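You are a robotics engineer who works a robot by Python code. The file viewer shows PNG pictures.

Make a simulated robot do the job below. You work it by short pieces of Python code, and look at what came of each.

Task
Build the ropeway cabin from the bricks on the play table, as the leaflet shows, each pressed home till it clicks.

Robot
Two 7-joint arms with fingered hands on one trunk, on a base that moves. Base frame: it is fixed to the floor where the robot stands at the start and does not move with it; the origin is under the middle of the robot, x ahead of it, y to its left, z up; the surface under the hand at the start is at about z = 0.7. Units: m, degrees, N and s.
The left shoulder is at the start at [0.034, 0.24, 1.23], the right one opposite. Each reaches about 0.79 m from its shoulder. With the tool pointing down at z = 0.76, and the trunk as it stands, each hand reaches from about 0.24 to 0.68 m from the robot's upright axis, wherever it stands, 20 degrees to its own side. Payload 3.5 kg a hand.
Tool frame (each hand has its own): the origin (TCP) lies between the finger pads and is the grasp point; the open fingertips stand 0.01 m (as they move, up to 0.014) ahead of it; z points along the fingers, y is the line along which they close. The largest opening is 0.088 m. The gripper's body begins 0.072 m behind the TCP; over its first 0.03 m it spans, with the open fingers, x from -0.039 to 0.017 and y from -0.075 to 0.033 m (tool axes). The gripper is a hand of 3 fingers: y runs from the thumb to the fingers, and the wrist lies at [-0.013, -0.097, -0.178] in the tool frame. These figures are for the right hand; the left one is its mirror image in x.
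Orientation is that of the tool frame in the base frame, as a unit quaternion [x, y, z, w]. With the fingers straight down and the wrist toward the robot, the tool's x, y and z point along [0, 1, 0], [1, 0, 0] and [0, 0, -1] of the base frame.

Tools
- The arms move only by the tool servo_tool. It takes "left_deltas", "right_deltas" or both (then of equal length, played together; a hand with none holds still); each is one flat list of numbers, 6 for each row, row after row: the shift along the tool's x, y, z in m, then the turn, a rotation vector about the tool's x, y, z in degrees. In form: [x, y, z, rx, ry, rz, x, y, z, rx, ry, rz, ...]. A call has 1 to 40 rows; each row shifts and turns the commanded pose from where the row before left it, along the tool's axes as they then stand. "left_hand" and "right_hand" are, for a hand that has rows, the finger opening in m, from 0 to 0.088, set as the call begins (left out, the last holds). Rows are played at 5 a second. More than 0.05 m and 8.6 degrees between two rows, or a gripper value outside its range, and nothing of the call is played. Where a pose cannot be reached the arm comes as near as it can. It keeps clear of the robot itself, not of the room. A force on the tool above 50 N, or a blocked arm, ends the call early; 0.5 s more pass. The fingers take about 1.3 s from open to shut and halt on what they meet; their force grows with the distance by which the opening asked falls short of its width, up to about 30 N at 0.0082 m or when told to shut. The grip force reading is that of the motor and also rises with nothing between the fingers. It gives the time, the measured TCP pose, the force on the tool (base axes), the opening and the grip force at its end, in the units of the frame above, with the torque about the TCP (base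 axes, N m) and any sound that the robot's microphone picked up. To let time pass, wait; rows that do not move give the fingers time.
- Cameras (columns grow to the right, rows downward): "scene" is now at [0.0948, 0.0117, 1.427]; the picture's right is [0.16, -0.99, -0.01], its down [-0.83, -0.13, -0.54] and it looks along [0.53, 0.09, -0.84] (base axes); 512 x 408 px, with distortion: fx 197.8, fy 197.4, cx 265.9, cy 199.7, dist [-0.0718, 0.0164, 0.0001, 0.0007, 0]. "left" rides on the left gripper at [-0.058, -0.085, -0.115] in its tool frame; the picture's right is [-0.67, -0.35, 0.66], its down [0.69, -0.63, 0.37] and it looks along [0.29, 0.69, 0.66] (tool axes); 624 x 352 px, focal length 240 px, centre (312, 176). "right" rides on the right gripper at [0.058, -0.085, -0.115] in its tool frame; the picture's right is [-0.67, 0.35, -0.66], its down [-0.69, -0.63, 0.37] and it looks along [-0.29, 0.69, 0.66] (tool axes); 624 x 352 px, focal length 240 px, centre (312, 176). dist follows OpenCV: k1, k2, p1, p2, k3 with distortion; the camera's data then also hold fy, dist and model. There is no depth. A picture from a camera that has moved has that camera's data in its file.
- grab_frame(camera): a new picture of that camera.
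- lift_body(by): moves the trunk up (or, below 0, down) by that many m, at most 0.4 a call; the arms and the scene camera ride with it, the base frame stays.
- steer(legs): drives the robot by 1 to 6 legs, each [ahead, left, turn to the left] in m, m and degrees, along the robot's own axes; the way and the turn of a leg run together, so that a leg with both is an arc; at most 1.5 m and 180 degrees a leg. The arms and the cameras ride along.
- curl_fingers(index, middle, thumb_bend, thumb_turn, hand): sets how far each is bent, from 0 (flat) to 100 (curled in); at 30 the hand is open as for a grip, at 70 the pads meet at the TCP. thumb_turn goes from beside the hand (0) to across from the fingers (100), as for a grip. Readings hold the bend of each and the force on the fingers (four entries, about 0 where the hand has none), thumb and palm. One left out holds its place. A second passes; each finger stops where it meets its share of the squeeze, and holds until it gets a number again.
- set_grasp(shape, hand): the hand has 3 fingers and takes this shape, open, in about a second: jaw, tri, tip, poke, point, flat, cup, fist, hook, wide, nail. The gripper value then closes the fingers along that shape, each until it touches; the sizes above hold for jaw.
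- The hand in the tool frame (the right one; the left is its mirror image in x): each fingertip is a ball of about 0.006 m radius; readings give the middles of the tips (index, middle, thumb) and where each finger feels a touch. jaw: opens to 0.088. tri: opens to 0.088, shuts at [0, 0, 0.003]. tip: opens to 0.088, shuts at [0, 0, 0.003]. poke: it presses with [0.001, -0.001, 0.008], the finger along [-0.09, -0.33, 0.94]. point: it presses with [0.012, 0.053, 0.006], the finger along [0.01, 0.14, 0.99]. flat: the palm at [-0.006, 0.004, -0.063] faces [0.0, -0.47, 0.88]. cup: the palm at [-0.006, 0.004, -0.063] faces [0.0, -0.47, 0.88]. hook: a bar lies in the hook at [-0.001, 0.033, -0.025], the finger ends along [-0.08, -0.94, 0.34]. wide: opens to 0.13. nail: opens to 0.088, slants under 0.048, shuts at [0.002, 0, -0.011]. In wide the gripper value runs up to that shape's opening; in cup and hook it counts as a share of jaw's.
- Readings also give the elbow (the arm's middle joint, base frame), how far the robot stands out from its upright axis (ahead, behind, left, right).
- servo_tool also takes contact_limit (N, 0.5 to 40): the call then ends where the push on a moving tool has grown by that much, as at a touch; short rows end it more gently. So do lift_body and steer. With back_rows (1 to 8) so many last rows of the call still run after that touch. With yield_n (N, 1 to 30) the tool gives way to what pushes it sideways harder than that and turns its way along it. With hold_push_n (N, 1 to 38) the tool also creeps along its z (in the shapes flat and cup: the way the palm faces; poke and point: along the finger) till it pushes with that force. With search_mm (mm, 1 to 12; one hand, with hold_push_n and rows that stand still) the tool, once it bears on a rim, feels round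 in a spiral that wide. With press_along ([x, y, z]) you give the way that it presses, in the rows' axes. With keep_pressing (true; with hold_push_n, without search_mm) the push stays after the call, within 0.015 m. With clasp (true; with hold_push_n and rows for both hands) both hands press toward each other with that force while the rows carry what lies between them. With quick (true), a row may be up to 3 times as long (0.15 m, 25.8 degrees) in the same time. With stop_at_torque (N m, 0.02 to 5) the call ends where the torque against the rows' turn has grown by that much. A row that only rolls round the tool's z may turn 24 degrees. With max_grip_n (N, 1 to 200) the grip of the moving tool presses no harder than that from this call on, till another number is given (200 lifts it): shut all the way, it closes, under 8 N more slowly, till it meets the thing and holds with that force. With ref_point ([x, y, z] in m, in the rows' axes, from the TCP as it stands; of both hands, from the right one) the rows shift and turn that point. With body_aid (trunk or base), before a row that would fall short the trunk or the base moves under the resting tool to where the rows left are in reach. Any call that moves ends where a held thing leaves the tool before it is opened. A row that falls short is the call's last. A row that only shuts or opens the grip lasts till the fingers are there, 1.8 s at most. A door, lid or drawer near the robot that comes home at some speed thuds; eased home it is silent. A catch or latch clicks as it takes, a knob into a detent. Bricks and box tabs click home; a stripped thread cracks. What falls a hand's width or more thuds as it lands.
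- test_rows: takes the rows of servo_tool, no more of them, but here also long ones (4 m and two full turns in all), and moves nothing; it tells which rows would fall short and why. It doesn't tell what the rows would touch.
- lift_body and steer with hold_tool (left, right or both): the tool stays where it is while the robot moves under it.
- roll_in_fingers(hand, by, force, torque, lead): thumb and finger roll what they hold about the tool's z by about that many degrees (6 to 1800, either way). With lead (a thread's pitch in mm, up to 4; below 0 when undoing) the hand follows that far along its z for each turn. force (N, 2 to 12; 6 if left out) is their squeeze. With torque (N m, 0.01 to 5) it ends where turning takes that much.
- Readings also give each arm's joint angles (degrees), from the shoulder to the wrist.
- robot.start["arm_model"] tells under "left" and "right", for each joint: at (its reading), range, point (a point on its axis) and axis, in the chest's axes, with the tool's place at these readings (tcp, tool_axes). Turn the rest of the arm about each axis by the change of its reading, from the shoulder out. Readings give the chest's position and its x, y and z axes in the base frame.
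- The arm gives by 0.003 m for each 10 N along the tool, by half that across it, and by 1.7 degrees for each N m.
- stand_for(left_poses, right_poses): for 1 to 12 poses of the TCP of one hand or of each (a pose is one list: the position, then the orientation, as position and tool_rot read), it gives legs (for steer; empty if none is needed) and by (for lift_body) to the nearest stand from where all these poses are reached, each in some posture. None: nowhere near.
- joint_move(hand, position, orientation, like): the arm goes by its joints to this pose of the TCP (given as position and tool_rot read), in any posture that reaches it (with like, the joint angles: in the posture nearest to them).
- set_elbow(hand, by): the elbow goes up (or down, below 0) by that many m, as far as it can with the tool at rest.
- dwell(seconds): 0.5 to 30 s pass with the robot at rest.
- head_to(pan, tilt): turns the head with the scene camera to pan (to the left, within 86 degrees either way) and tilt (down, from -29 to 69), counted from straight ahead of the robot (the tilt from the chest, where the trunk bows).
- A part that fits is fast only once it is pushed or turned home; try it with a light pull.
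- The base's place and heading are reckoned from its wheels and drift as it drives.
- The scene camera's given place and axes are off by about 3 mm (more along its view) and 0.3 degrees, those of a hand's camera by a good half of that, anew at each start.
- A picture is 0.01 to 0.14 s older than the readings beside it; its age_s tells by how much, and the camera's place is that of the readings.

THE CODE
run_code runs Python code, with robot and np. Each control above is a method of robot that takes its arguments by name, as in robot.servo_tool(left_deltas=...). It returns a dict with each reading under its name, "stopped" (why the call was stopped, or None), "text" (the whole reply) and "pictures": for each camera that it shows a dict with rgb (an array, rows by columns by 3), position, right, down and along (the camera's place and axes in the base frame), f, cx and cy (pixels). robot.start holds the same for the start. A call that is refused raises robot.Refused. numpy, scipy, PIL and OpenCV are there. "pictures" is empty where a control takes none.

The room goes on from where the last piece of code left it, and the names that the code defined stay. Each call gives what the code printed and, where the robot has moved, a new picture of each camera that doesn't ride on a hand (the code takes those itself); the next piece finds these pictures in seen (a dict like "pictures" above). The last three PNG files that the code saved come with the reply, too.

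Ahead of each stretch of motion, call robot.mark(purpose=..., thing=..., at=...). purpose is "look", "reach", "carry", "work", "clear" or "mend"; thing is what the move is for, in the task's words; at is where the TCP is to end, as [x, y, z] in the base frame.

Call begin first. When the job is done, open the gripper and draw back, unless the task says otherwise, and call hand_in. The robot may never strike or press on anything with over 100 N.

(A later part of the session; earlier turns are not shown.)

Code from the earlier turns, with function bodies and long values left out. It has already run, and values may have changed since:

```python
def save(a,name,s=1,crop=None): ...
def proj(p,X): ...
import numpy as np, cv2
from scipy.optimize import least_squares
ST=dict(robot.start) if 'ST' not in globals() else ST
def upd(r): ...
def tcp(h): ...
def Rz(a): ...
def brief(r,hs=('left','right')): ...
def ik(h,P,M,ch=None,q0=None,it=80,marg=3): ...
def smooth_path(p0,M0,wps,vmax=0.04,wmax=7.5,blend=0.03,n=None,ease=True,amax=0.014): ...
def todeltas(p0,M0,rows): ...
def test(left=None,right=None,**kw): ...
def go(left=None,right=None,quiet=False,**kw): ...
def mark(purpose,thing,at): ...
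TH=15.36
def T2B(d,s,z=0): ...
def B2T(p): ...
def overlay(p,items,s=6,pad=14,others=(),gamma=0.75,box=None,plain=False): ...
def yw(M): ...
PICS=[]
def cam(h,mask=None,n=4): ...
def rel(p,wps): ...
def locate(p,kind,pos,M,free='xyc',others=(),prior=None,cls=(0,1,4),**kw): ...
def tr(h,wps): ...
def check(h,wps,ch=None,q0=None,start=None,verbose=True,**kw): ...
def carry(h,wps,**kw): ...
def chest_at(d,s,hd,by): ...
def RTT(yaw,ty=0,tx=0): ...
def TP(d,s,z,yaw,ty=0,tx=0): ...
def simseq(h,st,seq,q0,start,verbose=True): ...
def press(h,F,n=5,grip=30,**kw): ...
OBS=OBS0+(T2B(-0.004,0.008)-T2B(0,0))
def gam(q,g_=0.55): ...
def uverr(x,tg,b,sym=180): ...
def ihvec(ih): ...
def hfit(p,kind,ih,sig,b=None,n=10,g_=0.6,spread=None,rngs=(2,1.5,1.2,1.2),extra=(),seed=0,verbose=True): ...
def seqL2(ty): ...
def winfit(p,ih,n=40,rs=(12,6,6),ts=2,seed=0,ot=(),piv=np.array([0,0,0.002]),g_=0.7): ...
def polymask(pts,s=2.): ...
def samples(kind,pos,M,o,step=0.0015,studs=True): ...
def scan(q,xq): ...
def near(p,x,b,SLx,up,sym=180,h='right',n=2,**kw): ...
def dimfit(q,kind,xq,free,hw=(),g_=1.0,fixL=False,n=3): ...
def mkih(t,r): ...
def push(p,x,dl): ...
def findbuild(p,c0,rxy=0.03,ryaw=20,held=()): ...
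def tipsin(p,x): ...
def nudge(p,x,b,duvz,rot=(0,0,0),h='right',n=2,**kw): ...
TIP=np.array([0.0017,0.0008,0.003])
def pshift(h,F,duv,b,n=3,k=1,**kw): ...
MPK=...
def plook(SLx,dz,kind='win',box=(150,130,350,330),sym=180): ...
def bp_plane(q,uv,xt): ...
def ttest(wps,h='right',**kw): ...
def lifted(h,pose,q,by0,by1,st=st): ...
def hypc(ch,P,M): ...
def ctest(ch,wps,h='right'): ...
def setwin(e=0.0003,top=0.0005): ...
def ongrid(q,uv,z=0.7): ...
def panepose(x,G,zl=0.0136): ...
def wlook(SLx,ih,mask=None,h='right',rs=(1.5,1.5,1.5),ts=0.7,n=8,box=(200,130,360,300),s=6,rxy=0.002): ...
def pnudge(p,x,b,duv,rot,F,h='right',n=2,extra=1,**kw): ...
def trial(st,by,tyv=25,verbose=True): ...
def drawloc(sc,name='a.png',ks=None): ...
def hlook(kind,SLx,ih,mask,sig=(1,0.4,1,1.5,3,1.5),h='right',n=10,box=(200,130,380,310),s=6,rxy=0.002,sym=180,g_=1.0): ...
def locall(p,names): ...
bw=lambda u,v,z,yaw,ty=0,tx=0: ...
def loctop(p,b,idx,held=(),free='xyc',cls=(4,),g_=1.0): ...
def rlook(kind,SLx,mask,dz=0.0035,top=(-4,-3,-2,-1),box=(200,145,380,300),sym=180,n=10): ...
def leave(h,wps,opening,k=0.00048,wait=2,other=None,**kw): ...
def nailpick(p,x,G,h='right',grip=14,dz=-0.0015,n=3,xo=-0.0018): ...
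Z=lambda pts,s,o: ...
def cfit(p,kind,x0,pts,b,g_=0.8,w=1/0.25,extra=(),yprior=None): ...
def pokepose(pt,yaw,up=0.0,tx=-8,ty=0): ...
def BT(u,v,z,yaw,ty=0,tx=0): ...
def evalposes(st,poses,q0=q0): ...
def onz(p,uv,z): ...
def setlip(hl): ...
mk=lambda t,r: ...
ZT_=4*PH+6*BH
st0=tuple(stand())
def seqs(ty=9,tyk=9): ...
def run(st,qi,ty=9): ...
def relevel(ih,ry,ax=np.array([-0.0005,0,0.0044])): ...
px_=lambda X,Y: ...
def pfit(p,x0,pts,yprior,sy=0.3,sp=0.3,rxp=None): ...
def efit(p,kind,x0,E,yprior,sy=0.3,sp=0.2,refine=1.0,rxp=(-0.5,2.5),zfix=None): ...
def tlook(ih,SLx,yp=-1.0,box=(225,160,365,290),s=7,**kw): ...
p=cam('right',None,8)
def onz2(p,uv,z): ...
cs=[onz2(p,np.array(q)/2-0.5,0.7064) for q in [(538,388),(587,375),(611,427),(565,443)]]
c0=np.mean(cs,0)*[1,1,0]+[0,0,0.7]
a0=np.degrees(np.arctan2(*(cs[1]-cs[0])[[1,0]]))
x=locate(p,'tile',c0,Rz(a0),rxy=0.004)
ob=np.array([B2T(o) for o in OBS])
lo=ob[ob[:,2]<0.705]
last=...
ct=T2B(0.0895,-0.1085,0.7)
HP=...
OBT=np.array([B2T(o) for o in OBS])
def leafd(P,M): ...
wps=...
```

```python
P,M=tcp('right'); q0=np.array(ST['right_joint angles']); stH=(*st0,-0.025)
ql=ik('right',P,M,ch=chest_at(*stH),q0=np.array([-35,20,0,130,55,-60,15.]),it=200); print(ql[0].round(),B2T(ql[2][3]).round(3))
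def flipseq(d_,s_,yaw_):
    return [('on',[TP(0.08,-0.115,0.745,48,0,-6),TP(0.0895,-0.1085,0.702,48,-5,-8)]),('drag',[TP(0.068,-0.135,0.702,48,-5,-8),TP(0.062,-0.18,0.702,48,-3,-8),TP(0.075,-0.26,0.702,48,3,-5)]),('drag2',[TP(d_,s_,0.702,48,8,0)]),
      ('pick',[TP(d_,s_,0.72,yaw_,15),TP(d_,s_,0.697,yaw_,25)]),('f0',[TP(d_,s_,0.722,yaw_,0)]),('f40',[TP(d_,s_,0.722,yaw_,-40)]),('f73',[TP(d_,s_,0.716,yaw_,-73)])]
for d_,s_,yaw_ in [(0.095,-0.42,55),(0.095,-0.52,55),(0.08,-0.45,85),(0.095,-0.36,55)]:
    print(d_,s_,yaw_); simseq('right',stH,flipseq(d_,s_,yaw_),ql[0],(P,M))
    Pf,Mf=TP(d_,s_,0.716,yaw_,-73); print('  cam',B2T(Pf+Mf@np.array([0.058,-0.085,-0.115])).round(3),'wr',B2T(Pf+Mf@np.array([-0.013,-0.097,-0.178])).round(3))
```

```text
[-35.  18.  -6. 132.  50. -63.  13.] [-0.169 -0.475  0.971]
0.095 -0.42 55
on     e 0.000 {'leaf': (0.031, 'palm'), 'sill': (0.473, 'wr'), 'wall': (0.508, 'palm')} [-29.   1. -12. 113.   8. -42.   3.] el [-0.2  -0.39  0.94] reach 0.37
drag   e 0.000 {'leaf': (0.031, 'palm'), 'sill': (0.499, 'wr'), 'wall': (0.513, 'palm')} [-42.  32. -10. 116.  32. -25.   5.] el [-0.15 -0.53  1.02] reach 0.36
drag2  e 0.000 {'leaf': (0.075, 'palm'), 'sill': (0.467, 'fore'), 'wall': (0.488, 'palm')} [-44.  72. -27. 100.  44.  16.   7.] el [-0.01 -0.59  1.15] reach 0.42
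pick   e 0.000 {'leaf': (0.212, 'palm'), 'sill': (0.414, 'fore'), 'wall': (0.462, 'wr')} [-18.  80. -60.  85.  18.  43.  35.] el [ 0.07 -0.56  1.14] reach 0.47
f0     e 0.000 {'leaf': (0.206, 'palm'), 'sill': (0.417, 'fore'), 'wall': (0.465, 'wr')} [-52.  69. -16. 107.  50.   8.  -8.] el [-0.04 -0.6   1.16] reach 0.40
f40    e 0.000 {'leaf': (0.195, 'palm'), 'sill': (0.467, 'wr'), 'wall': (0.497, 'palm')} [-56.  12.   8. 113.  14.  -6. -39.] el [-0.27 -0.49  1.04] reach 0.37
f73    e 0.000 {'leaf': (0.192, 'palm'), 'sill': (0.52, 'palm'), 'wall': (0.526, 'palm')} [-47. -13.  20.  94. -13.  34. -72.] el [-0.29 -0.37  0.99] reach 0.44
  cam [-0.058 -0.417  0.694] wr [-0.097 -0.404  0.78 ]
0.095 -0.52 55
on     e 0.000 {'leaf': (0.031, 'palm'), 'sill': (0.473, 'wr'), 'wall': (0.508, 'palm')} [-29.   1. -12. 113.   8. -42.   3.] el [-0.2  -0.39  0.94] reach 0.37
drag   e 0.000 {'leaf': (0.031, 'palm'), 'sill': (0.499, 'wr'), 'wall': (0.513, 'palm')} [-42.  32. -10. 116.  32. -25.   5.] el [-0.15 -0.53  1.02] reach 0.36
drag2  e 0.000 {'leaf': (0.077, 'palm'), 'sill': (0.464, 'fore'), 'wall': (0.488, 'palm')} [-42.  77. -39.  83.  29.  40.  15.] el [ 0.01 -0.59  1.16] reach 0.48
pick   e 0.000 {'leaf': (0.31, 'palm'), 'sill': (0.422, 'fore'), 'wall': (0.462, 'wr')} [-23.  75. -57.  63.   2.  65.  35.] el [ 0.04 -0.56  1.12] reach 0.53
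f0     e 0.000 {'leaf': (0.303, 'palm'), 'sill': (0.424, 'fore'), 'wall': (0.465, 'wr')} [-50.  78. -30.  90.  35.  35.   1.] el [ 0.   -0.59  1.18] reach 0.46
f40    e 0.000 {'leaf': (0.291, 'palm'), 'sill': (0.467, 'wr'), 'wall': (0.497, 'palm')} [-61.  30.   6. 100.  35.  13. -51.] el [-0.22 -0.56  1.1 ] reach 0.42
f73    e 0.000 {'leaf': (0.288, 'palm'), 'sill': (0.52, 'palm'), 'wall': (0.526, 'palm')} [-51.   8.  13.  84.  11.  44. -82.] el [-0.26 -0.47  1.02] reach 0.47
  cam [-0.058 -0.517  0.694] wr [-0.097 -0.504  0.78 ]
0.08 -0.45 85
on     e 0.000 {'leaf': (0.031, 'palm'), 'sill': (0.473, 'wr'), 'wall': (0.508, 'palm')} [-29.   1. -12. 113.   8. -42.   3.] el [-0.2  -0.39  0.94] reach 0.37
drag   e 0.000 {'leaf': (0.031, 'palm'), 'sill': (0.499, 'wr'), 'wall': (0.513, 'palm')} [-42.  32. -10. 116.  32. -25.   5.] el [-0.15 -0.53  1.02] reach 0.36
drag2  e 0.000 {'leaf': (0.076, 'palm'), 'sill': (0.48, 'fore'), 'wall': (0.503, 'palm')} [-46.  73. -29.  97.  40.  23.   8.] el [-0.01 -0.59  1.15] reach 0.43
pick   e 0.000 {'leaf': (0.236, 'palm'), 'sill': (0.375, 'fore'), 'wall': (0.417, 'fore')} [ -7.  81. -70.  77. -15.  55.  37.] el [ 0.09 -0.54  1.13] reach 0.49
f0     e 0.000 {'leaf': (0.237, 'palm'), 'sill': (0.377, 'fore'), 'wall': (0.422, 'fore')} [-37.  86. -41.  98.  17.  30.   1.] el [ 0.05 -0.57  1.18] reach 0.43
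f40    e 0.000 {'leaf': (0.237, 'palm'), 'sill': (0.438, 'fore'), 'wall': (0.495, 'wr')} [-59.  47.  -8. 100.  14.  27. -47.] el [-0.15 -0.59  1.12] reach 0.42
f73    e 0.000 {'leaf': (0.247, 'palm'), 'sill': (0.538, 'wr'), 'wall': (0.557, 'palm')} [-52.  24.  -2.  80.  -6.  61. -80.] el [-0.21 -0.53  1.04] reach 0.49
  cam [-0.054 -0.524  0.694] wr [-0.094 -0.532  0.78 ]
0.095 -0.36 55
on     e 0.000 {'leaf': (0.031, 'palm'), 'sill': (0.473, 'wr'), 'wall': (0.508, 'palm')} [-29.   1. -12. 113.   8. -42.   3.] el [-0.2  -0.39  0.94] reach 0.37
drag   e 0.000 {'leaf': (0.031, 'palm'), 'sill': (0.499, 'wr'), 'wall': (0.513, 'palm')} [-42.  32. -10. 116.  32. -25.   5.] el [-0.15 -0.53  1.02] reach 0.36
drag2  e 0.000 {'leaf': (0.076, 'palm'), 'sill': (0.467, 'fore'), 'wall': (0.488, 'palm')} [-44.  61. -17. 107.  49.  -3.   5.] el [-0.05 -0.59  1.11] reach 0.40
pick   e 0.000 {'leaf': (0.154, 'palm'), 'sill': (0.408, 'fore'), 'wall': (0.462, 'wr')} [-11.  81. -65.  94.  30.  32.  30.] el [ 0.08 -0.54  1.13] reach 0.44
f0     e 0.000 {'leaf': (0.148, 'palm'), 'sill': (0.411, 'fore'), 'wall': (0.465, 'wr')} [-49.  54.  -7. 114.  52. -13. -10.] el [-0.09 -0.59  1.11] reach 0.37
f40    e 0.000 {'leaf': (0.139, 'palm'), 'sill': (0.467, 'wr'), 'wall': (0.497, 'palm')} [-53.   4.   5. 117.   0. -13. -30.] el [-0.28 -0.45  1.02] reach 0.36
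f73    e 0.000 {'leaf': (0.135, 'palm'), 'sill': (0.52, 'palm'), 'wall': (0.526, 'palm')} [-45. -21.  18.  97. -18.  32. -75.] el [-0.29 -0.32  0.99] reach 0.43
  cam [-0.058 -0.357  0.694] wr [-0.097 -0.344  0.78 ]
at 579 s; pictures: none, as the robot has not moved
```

```python
def seq2(d_=0.29,s_=-0.46,yaw_=8):
    return [('on',[TP(0.08,-0.115,0.745,46,2,-8),TP(0.0895,-0.1085,0.702,44,-5,-10)]),('drag',[TP(0.068,-0.135,0.702,44,-5,-10),TP(0.064,-0.18,0.702,42,-4,-10)]),('d1',[TP(0.09,-0.25,0.702,38,-2,-10)]),('d2',[TP(0.17,-0.34,0.702,30,0,-8)]),('drag2',[TP(d_,s_,0.702,22,0,-5)]),
      ('pick',[TP(d_,s_,0.73,yaw_,15),TP(d_,s_,0.697,yaw_,25)]),('f0',[TP(d_,s_,0.722,yaw_,0)]),('f50',[TP(d_,s_,0.716,yaw_,-50)]),('pick2',[TP(d_,s_+0.02,0.76,yaw_,0),TP(d_,s_+0.03,0.697,yaw_,25)]),('pl',[TP(d_,s_+0.03,0.75,yaw_,25),TP(0.40,-0.42,0.87,-5,24),BT(1,0,ZT_+0.014,-90,23.5),BT(1,0,ZT_,-90,23.5)])]
for nm,qq in (('as is',q0),('low',ql[0])):
    print(nm); simseq('right',stH,seq2(),qq,(P,M))
```

```text
as is
on     e 0.000 {'leaf': (0.031, 'palm'), 'sill': (0.474, 'wr'), 'wall': (0.509, 'palm')} [-25.  15. -24. 113. -11. -43.  38.] el [-0.15 -0.43  0.94] reach 0.37
drag   e 0.000 {'leaf': (0.031, 'palm'), 'sill': (0.51, 'palm'), 'wall': (0.513, 'palm')} [-37.  20. -21. 117. -15. -33.  40.] el [-0.18 -0.48  0.98] reach 0.36
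d1     e 0.000 {'leaf': (0.031, 'palm'), 'sill': (0.503, 'palm'), 'wall': (0.505, 'palm')} [-41.  28. -14. 116. -10. -25.  44.] el [-0.17 -0.52  1.01] reach 0.36
d2     e 0.000 {'leaf': (0.06, 'palm'), 'sill': (0.432, 'palm'), 'wall': (0.421, 'palm')} [-40.  42.  -5. 107.   3. -19.  51.] el [-0.1  -0.56  1.04] reach 0.39
drag2  e 0.000 {'leaf': (0.143, 'palm'), 'sill': (0.328, 'wr'), 'wall': (0.298, 'palm')} [-29.  63. -12.  81.  16.  -2.  57.] el [ 0.01 -0.57  1.09] reach 0.48
pick   e 0.000 {'leaf': (0.213, 'cam'), 'sill': (0.312, 'wr'), 'wall': (0.289, 'palm')} [-18.  71. -36.  66.  25.  26.  74.] el [ 0.05 -0.55  1.1 ] reach 0.52
f0     e 0.000 {'leaf': (0.183, 'cam'), 'sill': (0.312, 'wr'), 'wall': (0.289, 'palm')} [-32.  64.  -6.  90.  27. -23.  67.] el [ 0.   -0.57  1.1 ] reach 0.46
f50    e 0.000 {'leaf': (0.102, 'fore'), 'sill': (0.313, 'wr'), 'wall': (0.292, 'palm')} [-17.  44. -12.  92.  -0. -83.  72.] el [-0.01 -0.5   0.99] reach 0.45
pick2  e 0.000 {'leaf': (0.104, 'fore'), 'sill': (0.297, 'wr'), 'wall': (0.289, 'palm')} [-16.  73. -39.  72.  40.  21.  63.] el [ 0.06 -0.55  1.1 ] reach 0.51
pl     e 0.000 {'leaf': (0.167, 'cam'), 'sill': (0.098, 'wr'), 'wall': (0.103, 'palm')} [ 33.  90. -86.  60.  27.  17. 117.] el [ 0.16 -0.48  1.19] reach 0.54
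low
on     e 0.000 {'leaf': (0.031, 'palm'), 'sill': (0.474, 'wr'), 'wall': (0.509, 'palm')} [-31.  -4. -11. 113.   4. -37.   2.] el [-0.22 -0.37  0.94] reach 0.37
drag   e 0.000 {'leaf': (0.031, 'palm'), 'sill': (0.51, 'palm'), 'wall': (0.513, 'palm')} [-41.   4. -10. 117.   8. -29.   2.] el [-0.24 -0.43  0.97] reach 0.36
d1     e 0.000 {'leaf': (0.031, 'palm'), 'sill': (0.503, 'palm'), 'wall': (0.505, 'palm')} [-43.  15.  -5. 116.  18. -24.   6.] el [-0.21 -0.48  0.99] reach 0.36
d2     e 0.000 {'leaf': (0.06, 'palm'), 'sill': (0.432, 'palm'), 'wall': (0.421, 'palm')} [-40.  31.   3. 107.  32. -22.  13.] el [-0.14 -0.53  1.01] reach 0.39
drag2  e 0.000 {'leaf': (0.143, 'palm'), 'sill': (0.328, 'wr'), 'wall': (0.298, 'palm')} [-30.  61.  -9.  81.  55.  -4.  16.] el [ 0.   -0.57  1.08] reach 0.48
pick   e 0.000 {'leaf': (0.213, 'cam'), 'sill': (0.312, 'wr'), 'wall': (0.289, 'palm')} [ -9.  77. -55.  67.  48.  32.  58.] el [ 0.08 -0.54  1.11] reach 0.52
f0     e 0.000 {'leaf': (0.183, 'cam'), 'sill': (0.312, 'wr'), 'wall': (0.289, 'palm')} [-32.  49.  10.  90.  46. -33.  35.] el [-0.04 -0.56  1.04] reach 0.46
f50    e 0.000 {'leaf': (0.102, 'fore'), 'sill': (0.313, 'wr'), 'wall': (0.292, 'palm')} [-18.  26.   6.  92. -14. -72.  50.] el [-0.06 -0.46  0.95] reach 0.45
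pick2  e 0.000 {'leaf': (0.104, 'fore'), 'sill': (0.297, 'wr'), 'wall': (0.289, 'palm')} [-25.  44.  11.  71. 114. -33. -22.] el [-0.03 -0.53  1.01] reach 0.51
pl     e 0.000 {'leaf': (0.167, 'cam'), 'sill': (0.098, 'wr'), 'wall': (0.103, 'palm')} [ -3.  72.  -5.  59. 107. -33.  20.] el [ 0.11 -0.52  1.1 ] reach 0.54
at 579 s; pictures: none, as the robot has not moved
```

```python
d_,s_,yaw_=0.30,-0.46,8
sA=[('on',[TP(0.08,-0.115,0.745,46,2,-8),TP(0.0895,-0.1085,0.702,44,-5,-10)]),('drag',[TP(0.068,-0.135,0.702,44,-5,-10),TP(0.064,-0.18,0.702,42,-6,-9)]),('d1',[TP(0.09,-0.25,0.702,38,-8,-5)]),('d2',[TP(0.18,-0.35,0.702,31,-11,0)]),('drag2',[TP(d_,s_,0.702,22,-14,3)]),('up',[TP(d_-0.005,s_,0.75,15,-8,2)])]
o=simseq('right',stH,sA,q0,(P,M)); qq=o[-1][3]; Pu=sA[-1][1][-1]
for by in (-0.11,-0.135):
  for el in (None,[-20,55,25,100,60,-60,40]):
    q1=qq
    for bb in np.linspace(-0.025,by,8): q1=ik('right',*Pu,ch=chest_at(*st0,bb),q0=q1)[0]
    if el: q1=ik('right',*Pu,ch=chest_at(*st0,by),q0=np.array(el,float),it=200)[0]
    print(by,q1.round()); simseq('right',(*st0,by),seq2(d_,s_,yaw_)[5:],q1,Pu)
```

```text
on     e 0.000 {'leaf': (0.031, 'palm'), 'sill': (0.474, 'wr'), 'wall': (0.509, 'palm')} [-25.  15. -24. 113. -11. -43.  38.] el [-0.15 -0.43  0.94] reach 0.37
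drag   e 0.000 {'leaf': (0.031, 'palm'), 'sill': (0.51, 'palm'), 'wall': (0.513, 'palm')} [-37.  19. -21. 118. -15. -36.  40.] el [-0.18 -0.48  0.98] reach 0.35
d1     e 0.000 {'leaf': (0.03, 'palm'), 'sill': (0.504, 'palm'), 'wall': (0.505, 'palm')} [-40.  26. -15. 119.  -8. -38.  42.] el [-0.17 -0.51  1.  ] reach 0.35
d2     e 0.000 {'leaf': (0.053, 'palm'), 'sill': (0.42, 'wr'), 'wall': (0.41, 'palm')} [-37.  41.  -5. 111.  10. -39.  46.] el [-0.09 -0.55  1.03] reach 0.38
drag2  e 0.000 {'leaf': (0.138, 'wr'), 'sill': (0.313, 'wr'), 'wall': (0.286, 'palm')} [-26.  58.  -6.  87.  29. -30.  44.] el [ 0.   -0.56  1.06] reach 0.47
up     e 0.000 {'leaf': (0.175, 'cam'), 'sill': (0.292, 'wr'), 'wall': (0.286, 'palm')} [-34.  63.   1.  96.  37. -34.  51.] el [-0.   -0.58  1.1 ] reach 0.44
-0.11 [-55.  70.  22. 111.  44. -34.  56.]
pick   e 0.000 {'leaf': (0.177, 'cam'), 'sill': (0.292, 'wr'), 'wall': (0.279, 'palm')} [-38.  87. -21.  85.  47.  29.  60.] el [ 0.08 -0.55  1.11] reach 0.47
f0     e 0.000 {'leaf': (0.183, 'cam'), 'sill': (0.304, 'wr'), 'wall': (0.279, 'palm')} [-46.  60.  20. 105.  51. -32.  48.] el [-0.02 -0.58  1.05] reach 0.40
f50    e 0.000 {'leaf': (0.102, 'fore'), 'sill': (0.304, 'wr'), 'wall': (0.282, 'palm')} [-25.  46.   4. 112.   9. -91.  63.] el [-0.02 -0.52  0.94] reach 0.38
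pick2  e 0.000 {'leaf': (0.103, 'fore'), 'sill': (0.288, 'wr'), 'wall': (0.279, 'palm')} [-38.  54.  18.  90. 115. -28. -10.] el [-0.03 -0.56  1.  ] reach 0.46
pl     e 0.000 {'leaf': (0.168, 'cam'), 'sill': (0.099, 'wr'), 'wall': (0.103, 'palm')} [-29.  90.   9.  74. 125. -25.  21.] el [ 0.12 -0.53  1.12] reach 0.50
-0.11 [-41.  48.  31. 112.  59. -53.  30.]
pick   e 0.000 {'leaf': (0.177, 'cam'), 'sill': (0.292, 'wr'), 'wall': (0.279, 'palm')} [-33.  44.  29.  85. 112. -45.  -9.] el [-0.05 -0.55  0.96] reach 0.47
f0     e 0.000 {'leaf': (0.183, 'cam'), 'sill': (0.304, 'wr'), 'wall': (0.279, 'palm')} [-40.  49.  26. 106.  58. -43.  34.] el [-0.05 -0.56  1.  ] reach 0.40
f50    e 0.000 {'leaf': (0.102, 'fore'), 'sill': (0.304, 'wr'), 'wall': (0.282, 'palm')} [-24.  36.  10. 112.   4. -86.  52.] el [-0.05 -0.5   0.91] reach 0.37
pick2  e 0.000 {'leaf': (0.103, 'fore'), 'sill': (0.288, 'wr'), 'wall': (0.279, 'palm')} [-33.  44.  26.  90. 105. -41.  -2.] el [-0.05 -0.55  0.96] reach 0.46
pl     e 0.000 {'leaf': (0.168, 'cam'), 'sill': (0.099, 'wr'), 'wall': (0.103, 'palm')} [-22.  77.  21.  74. 104. -41.  33.] el [ 0.1  -0.54  1.06] reach 0.50
-0.135 [-62.  70.  30. 115.  46. -32.  56.]
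pick   e 0.000 {'leaf': (0.177, 'cam'), 'sill': (0.292, 'wr'), 'wall': (0.279, 'palm')} [-42.  53.  26.  90. 123. -35. -14.] el [-0.04 -0.57  0.99] reach 0.46
f0     e 0.010 {'leaf': (0.183, 'cam'), 'sill': (0.304, 'wr'), 'wall': (0.279, 'palm')} [-64.  86.  15. 107. 162.  19. -65.] el [ 0.07 -0.55  1.13] reach 0.40
f50    e 0.054 {'leaf': (0.131, 'fore'), 'sill': (0.304, 'wr'), 'wall': (0.282, 'palm')} [ -64.  114.    5.  123.  162.   85. -101.] el [ 0.19 -0.43  1.17] reach 0.33
pick2  e 0.050 {'leaf': (0.117, 'fore'), 'sill': (0.288, 'wr'), 'wall': (0.279, 'palm')} [-22. 103. -48.  96.  74.  42.  39.] el [ 0.14 -0.5   1.13] reach 0.44
pl     e 0.000 {'leaf': (0.168, 'cam'), 'sill': (0.099, 'wr'), 'wall': (0.103, 'palm')} [-46. 127. -23.  76.  67.  36.  93.] el [ 0.19 -0.41  1.2 ] reach 0.50
-0.135 [-45.  49.  36. 116.  63. -55.  30.]
pick   e 0.000 {'leaf': (0.177, 'cam'), 'sill': (0.292, 'wr'), 'wall': (0.279, 'palm')} [-36.  44.  34.  90. 112. -47.  -6.] el [-0.05 -0.55  0.95] reach 0.46
f0     e 0.000 {'leaf': (0.183, 'cam'), 'sill': (0.304, 'wr'), 'wall': (0.279, 'palm')} [-44.  50.  32. 110.  62. -45.  35.] el [-0.05 -0.57  0.99] reach 0.39
f50    e 0.000 {'leaf': (0.102, 'fore'), 'sill': (0.304, 'wr'), 'wall': (0.282, 'palm')} [-26.  40.  13. 118.   9. -91.  54.] el [-0.04 -0.51  0.9 ] reach 0.35
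pick2  e 0.000 {'leaf': (0.103, 'fore'), 'sill': (0.288, 'wr'), 'wall': (0.279, 'palm')} [-36.  44.  31.  95. 105. -43.   1.] el [-0.05 -0.55  0.95] reach 0.44
pl     e 0.000 {'leaf': (0.168, 'cam'), 'sill': (0.099, 'wr'), 'wall': (0.103, 'palm')} [-29.  79.  29.  77. 107. -42.  34.] el [ 0.1  -0.54  1.06] reach 0.49
at 579 s; pictures: none, as the robot has not moved
```

```python
mark('mend','second yellow tile',[float(t) for t in ct+[0,0,0.003]])
G=RTT(44,-5,-10); NT=np.array([0.0005,-0.001,-0.004])
wps=[TP(0.075,-0.125,0.755,46,4,-7),(ct+[0,0,0.030]-G@NT,G)]
carry('right',wps,vmax=0.022,amax=0.010,blend=0.012,wmax=6)
p=cam('right',None,6); print(ST['right_fingertips'])
save(overlay(p,[('tile',ct,Rz(TH+13.7))],8,pad=22),'a.png'); save(p['rgb'],'b.png',2)
```

```text
check right ikerr 0.0001 {'leaf': (0.042, 'palm'), 'table': (0.082, 'wr'), 'sill': (0.474, 'wr'), 'wall': (0.507, 'palm')} q [-25.  16. -24. 119.  -7. -49.  39.] elbow [-0.142 -0.438  0.94 ]
t 581.2 stopped None {"right joints allow a turn about the tool's z of": [20.0, -360.0], 'stops so far': 3}
  right [ 0.4029 -0.0025  0.726 ] yaw 60.0 z [ 0.157  0.108 -0.982] F [0.3, -0.6, -0.2] M [-0.04, 0.01, 0.02] op 0.0 g 14.6 ff [0.0, 0.1, 0.0, 0.0, 0.1, 0.0]
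   err mm [ 1.8 -0.7 -0.3] deg [0.12 0.31 0.28] q [-25.4, 16.7, -23.9, 119.0, -6.2, -49.0, 38.4] n 6
[[0.0025, 0.0021, -0.0115], [-0.0071, -0.0015, -0.0491], [0.0007, -0.005, -0.0121]]
at 581 s; pictures: scene, a.png, b.png
```

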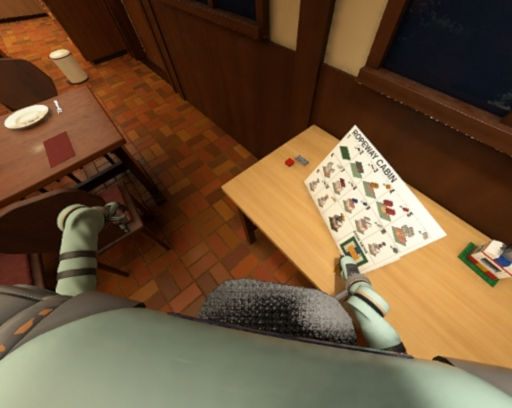

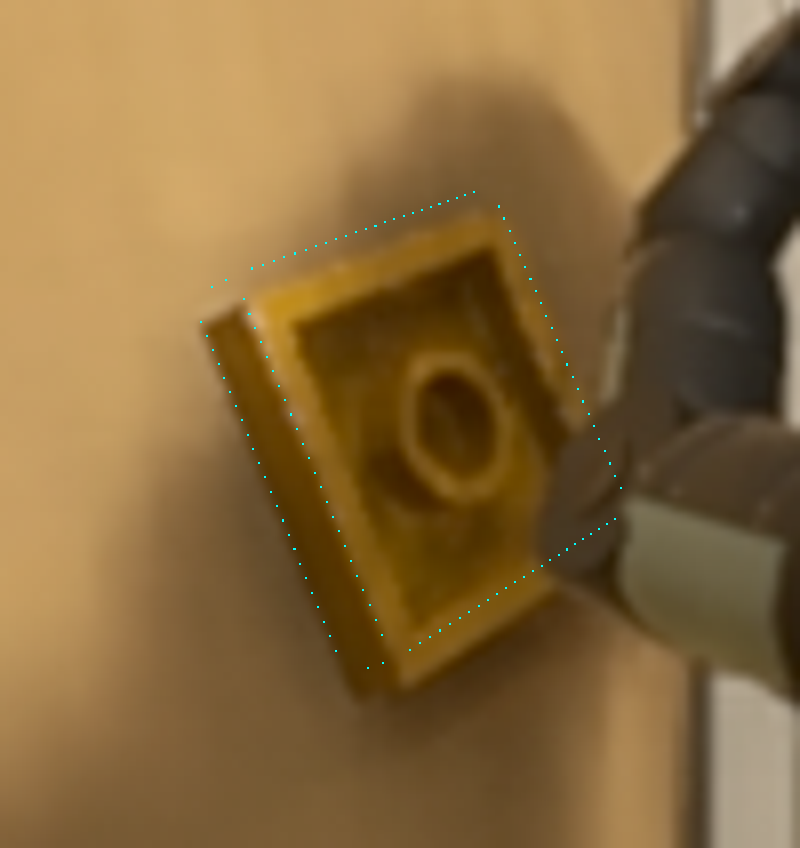

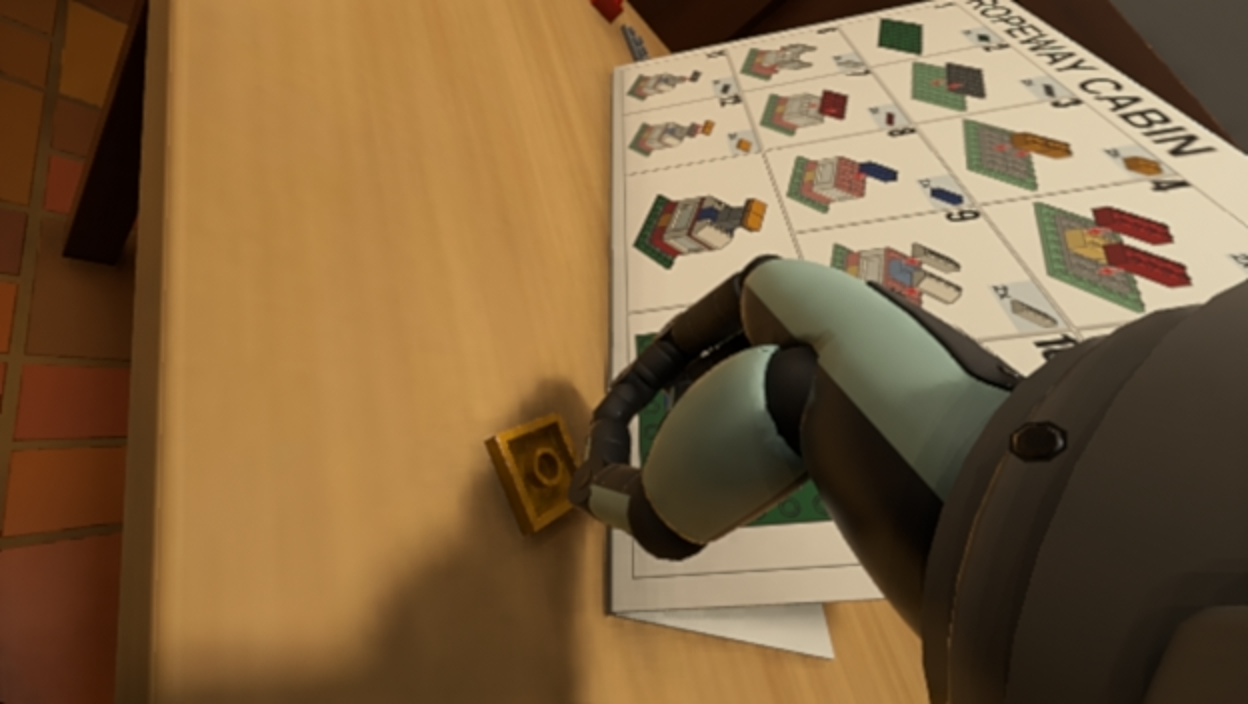

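```python
tc_=onz2(p,np.array([546.5,467])/2-0.5,0.7064); print(B2T(tc_))
cs=[onz2(p,np.array(q)/2-0.5,0.7064) for q in [(496,434),(558,412),(534,532)]]; print([B2T(c).round(4) for c in cs],B2T((cs[1]+cs[2])/2))
tc_=(tc_+(cs[1]+cs[2])/2)/2
G=RTT(44,-5,-10)
tgt=rel(p,[(tc_+[0,0,0.0085]-G@TIP,G)])
print(leafd(*tgt[0]))
r=upd(robot.set_grasp(shape='poke',hand='right')); brief(r,['right']); print(ST['right_fingertips'])
p=cam('right',MPK,4); save(p['rgb'],'b.png',2)
print(proj(p,np.array([tc_]))*2)
```

```text
[ 0.08871289 -0.11087505  0.7064    ]
[array([ 0.0708, -0.0987,  0.7064]), array([ 0.1007, -0.0916,  0.7064]), array([ 0.0775, -0.1297,  0.7064])] [ 0.08908373 -0.11065588  0.7064    ]
(np.float64(0.028), [-0.024, 0.036, -0.03])
t 582.8 stopped None {'stops so far': 3}
  right [ 0.4029 -0.0026  0.726 ] yaw 60.0 z [ 0.157  0.108 -0.982] F [-0.3, 0.0, 0.4] M [0.0, 0.02, -0.04] op 0.0 g 0.2 ff [0.0, 0.1, 0.0, 0.0, 0.0, 0.0]
[[0.0027, 0.0023, 0.0041], [-0.0079, -0.0023, -0.037], [0.0101, 0.0001, -0.0332]]
[[545.70754203 465.20794887]]
at 583 s; pictures: scene, b.png
```

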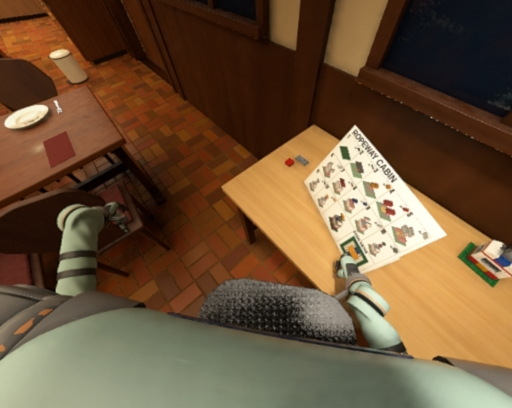

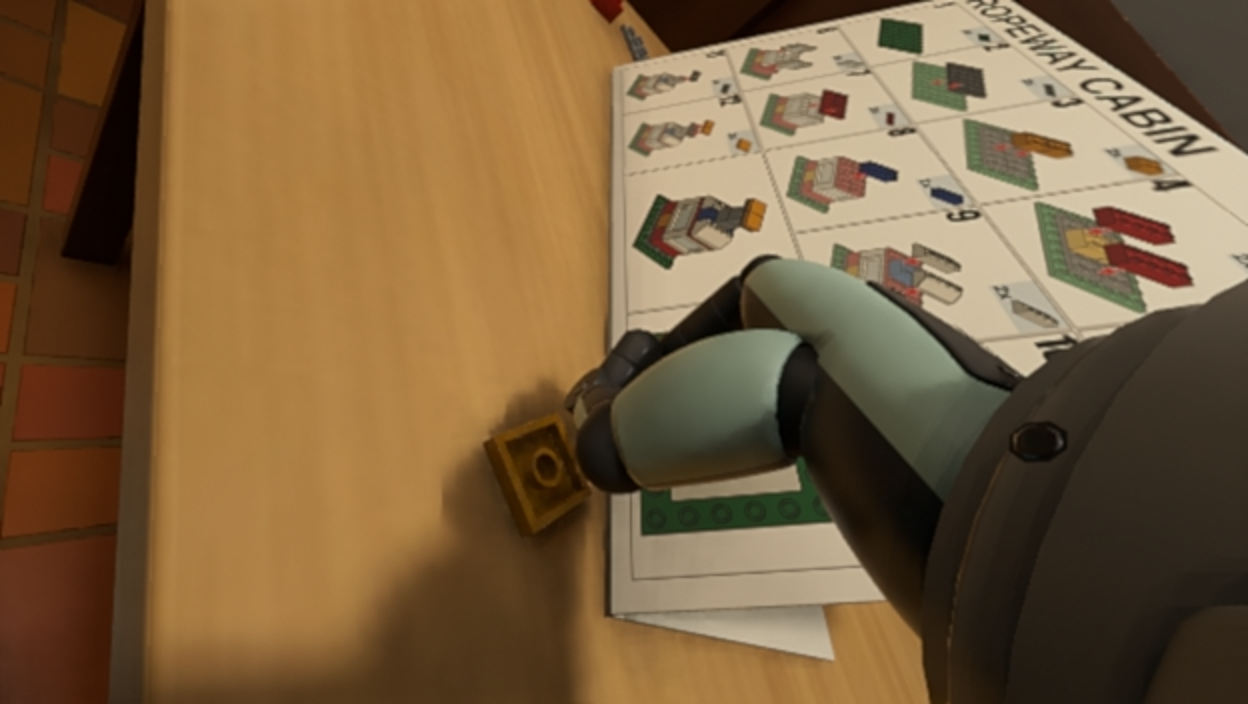

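```python
TP0=np.array([0.0022,0.0008,0.0035])
G=p['M']
go(right=rel(p,[(tc_+[0,0,0.0075]-G@TP0,G)]),vmax=0.008,amax=0.006)
press('right',3,3,grip=None)
print(ST.get('right_touch'),ST['right_fingertips'][0])
P,M=tcp('right'); tip0=P+M@TP0; print(B2T(tip0))
def dragrows(wl,**kw):
    P,M=tcp('right'); z=(P+M@TP0)[2]
    wps=[(T2B(d,s,z)-RTT(*a)@TP0,RTT(*a)) for d,s,a in wl]
    rows=smooth_path(P,M,wps,**kw); return P,M,wps,rows
wl=[(0.070,-0.137,(44,-5,-10)),(0.066,-0.18,(42,-6,-9)),(0.09,-0.25,(38,-8,-5))]
P,M,wps,rows=dragrows(wl,vmax=0.016,amax=0.006,blend=0.02)
print(len(rows),tr('right',rows)[:100],[leafd(*w)[0] for w in rows])
p=cam('right',MPK,4); save(p['rgb'],'b.png',2)
```

```text
t 583.8 stopped None {"right joints allow a turn about the tool's z of": [20.0, -360.0], 'stops so far': 3}
  right [ 0.4014 -0.0076  0.7172] yaw 60.0 z [ 0.157  0.108 -0.982] F [0.1, 0.4, 0.1] M [-0.02, 0.0, 0.0] op 0.0 g 0.0 ff [0.0, 0.0, 0.1, 0.0, 0.0, 0.1]
   err mm [0.8 0.7 0.3] deg [-0. -0. -0.] q [-26.2, 16.9, -23.8, 117.7, -7.7, -46.6, 38.6] n 3
t 584.8 stopped None {'left_mean force': [0.18, 0.06, -0.18], 'right_mean force': [-0.15, -0.33, 0.3], 'right_touch': [[0.005, 0.0038, 0.01], None, None], "right joints allow a turn about the tool's z of": [20.0, -360.0], 'stops so far': 3}
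  right [ 0.4005 -0.0077  0.7153] yaw 60.0 z [ 0.158  0.11  -0.981] F [0.0, 0.1, 1.4] M [-0.04, 0.0, 0.02] op 0.0 g 0.1 ff [1.6, 0.1, 0.0, 0.0, 0.0, 0.0]
HEARD None
[[0.005, 0.0038, 0.01], None, None] [0.0022, 0.0001, 0.0022]
[ 0.08883163 -0.11115047  0.71182792]
12 every row is in reach [np.float64(0.028), np.float64(0.029), np.float64(0.03), np.float64(0.028), np.float64(0.025), np.float64(0.028), np.float64(0.035), np.float64(0.036), np.float64(0.039), np.float64(0.047), np.float64(0.053), np.float64(0.056)]
at 585 s; pictures: scene, b.png
```

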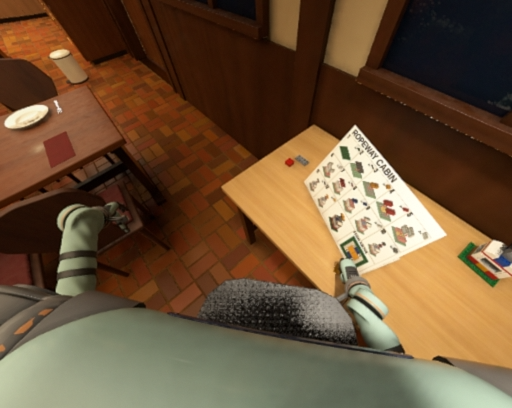

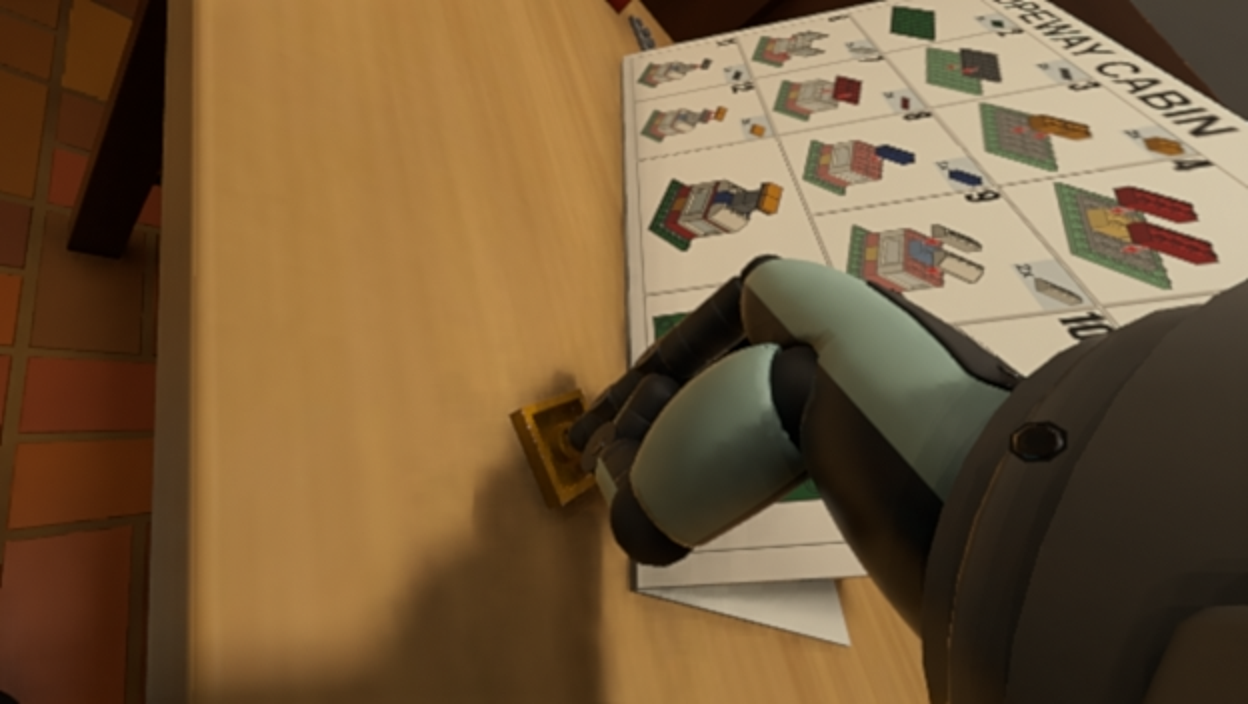

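```python
def drag(rows,F=4,pre=2):
    P,M=tcp('right'); Mm=rows[len(rows)//2][1]; v=[float(t) for t in Mm.T@np.array([0,0,-1.0])]
    r=upd(robot.servo_tool(right_deltas=[0.]*6*pre+todeltas(P,M,rows),hold_push_n=F,press_along=v)); brief(r,['right']); print(ST['right_joint angles'],B2T(tcp('right')[0]+tcp('right')[1]@TP0)); return r
mark('mend','second yellow tile',[float(t) for t in T2B(0.30,-0.46,0.715)])
drag(rows)
p=cam('right',MPK,4); save(p['rgb'],'b.png',2)
```

```text
t 587.9 stopped None {'right_touch': [[0.001, -0.0001, 0.0051], None, None], "right joints allow a turn about the tool's z of": [30.0, -110.0], 'stops so far': 3}
  right [ 0.4372 -0.1395  0.7109] yaw 53.6 z [ 0.171 -0.015 -0.985] F [-0.4, 1.5, 2.6] M [-0.04, 0.0, -0.01] op 0.0 g 0.0 ff [3.3, 0.0, 0.0, 0.0, 0.1, 0.0]
[-41.2, 25.6, -14.0, 121.6, -6.5, -39.6, 41.0] [ 0.08949807 -0.24831331  0.70720281]
at 588 s; pictures: scene, b.png
```

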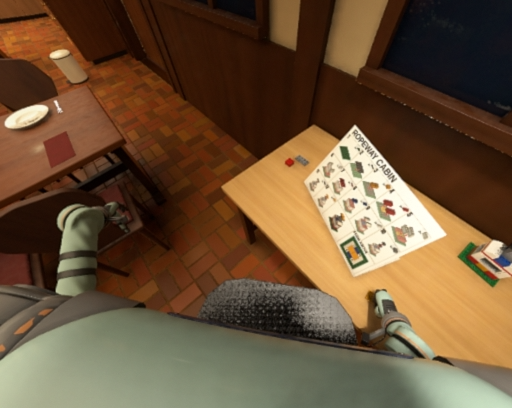

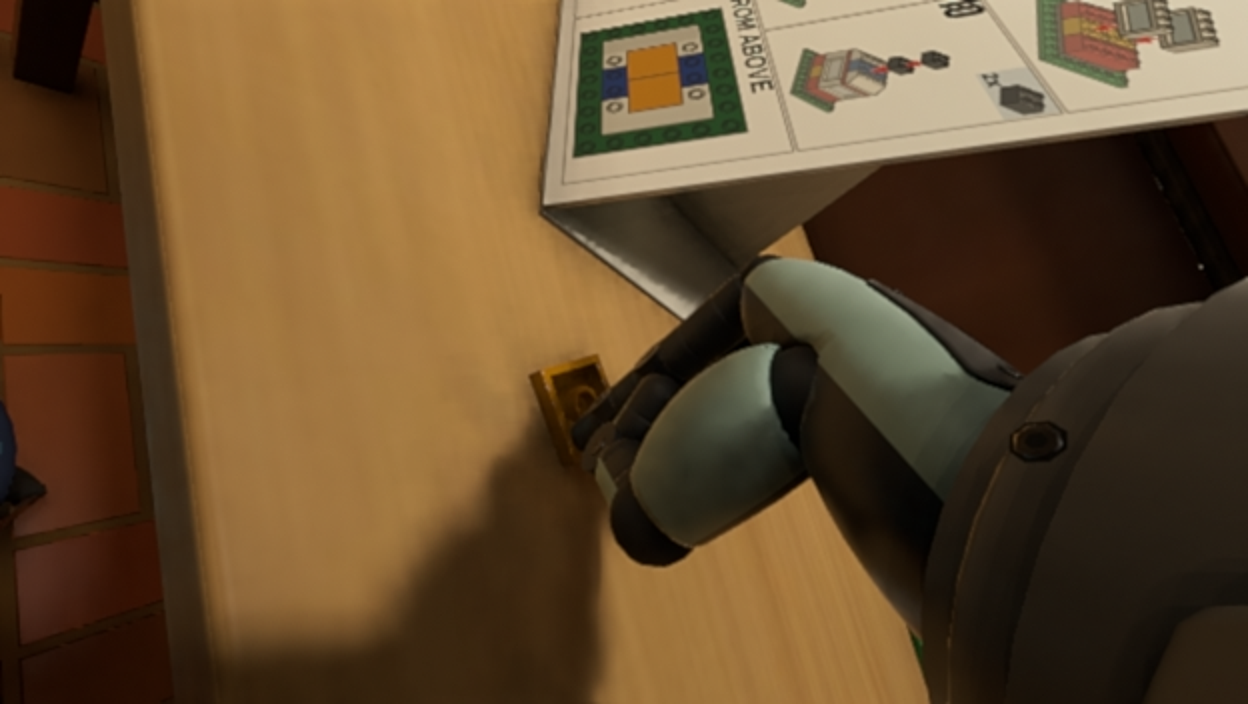

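```python
wl=[(0.18,-0.35,(31,-11,0)),(0.305,-0.465,(22,-14,3))]
P,M,wps,rows=dragrows(wl,vmax=0.022,amax=0.007,blend=0.03)
print(len(rows),tr('right',rows)[:100],min(leafd(*w)[0] for w in rows))
drag(rows,pre=0)
p=cam('right',MPK,4); save(p['rgb'],'b.png',2)
```

```text
17 every row is in reach 0.057
t 591.8 stopped None {'right_touch': [[0.0024, 0.0024, 0.0074], None, None], "right joints allow a turn about the tool's z of": [170.0, -20.0], 'stops so far': 3}
  right [ 0.7034 -0.2925  0.7109] yaw 37.1 z [ 0.101 -0.227 -0.969] F [-1.7, 0.4, 4.3] M [-0.01, 0.0, -0.01] op 0.0 g 0.1 ff [6.8, 0.0, 0.0, 0.1, 0.0, 0.0]
[-27.7, 59.6, -3.9, 87.8, 33.5, -30.5, 40.0] [ 0.30584927 -0.46696126  0.70693256]
at 592 s; pictures: scene, b.png
```

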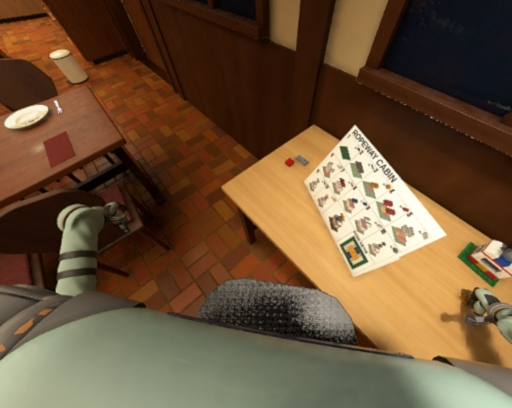

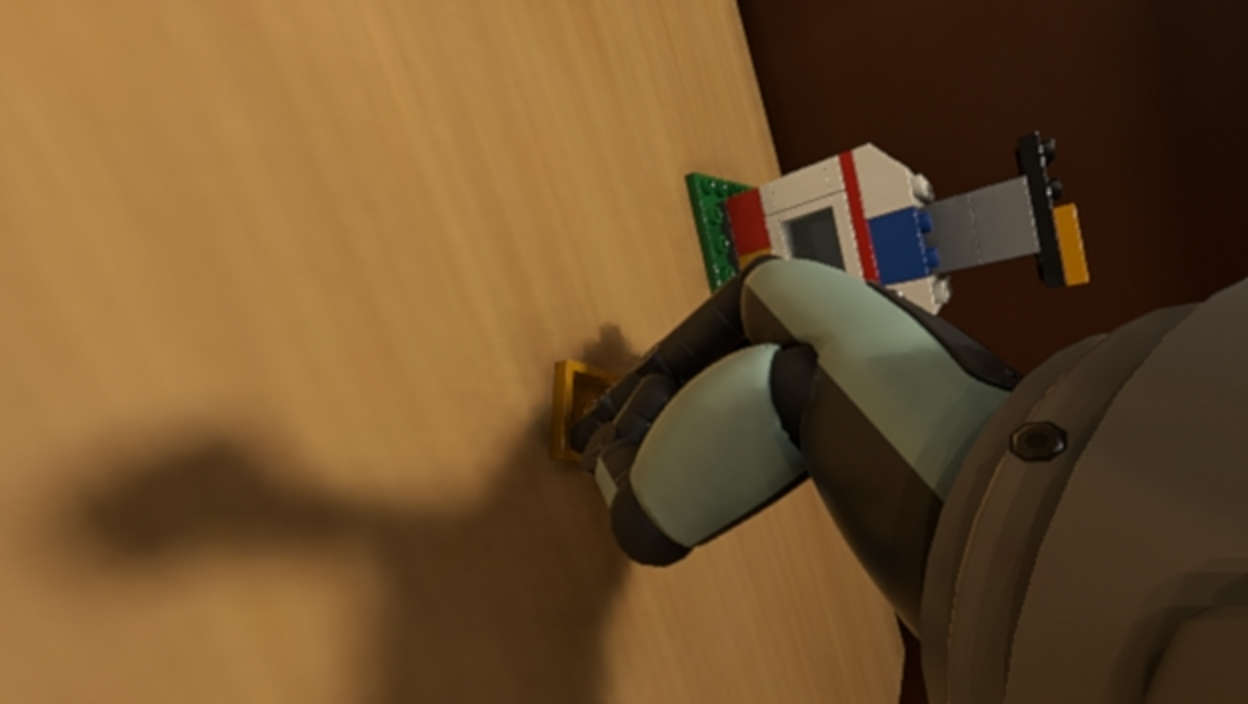

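```python
cs=[onz2(p,np.array(q)/2-0.5,0.7064) for q in [(568,360),(562,459),(618,378)]]; c_=[B2T(c) for c in cs]; print(np.round(c_,4))
print(np.degrees(np.arctan2(*(c_[0]-c_[1])[[1,0]])),np.linalg.norm(c_[0]-c_[1]),np.degrees(np.arctan2(*(c_[2]-c_[0])[[1,0]])))
e1=(cs[0]-cs[1]); e1/=np.linalg.norm(e1); e2=np.cross(e1,[0,0,1]); cc=(cs[0]+cs[1])/2+e2*0.0159; cc[2]=0.7; print(B2T(cc))
save(overlay(p,[('tile',cc,Rz(np.degrees(np.arctan2(e1[1],e1[0]))))],8,pad=22),'a.png')
```

```text
[[ 0.3114 -0.4414  0.7064]
 [ 0.2945 -0.4684  0.7064]
 [ 0.3326 -0.4559  0.7064]]
57.9620830691145 0.03191302254845564 -34.39936607577874
[ 0.31641239 -0.46333954  0.7       ]
at 592 s; pictures: a.png
```

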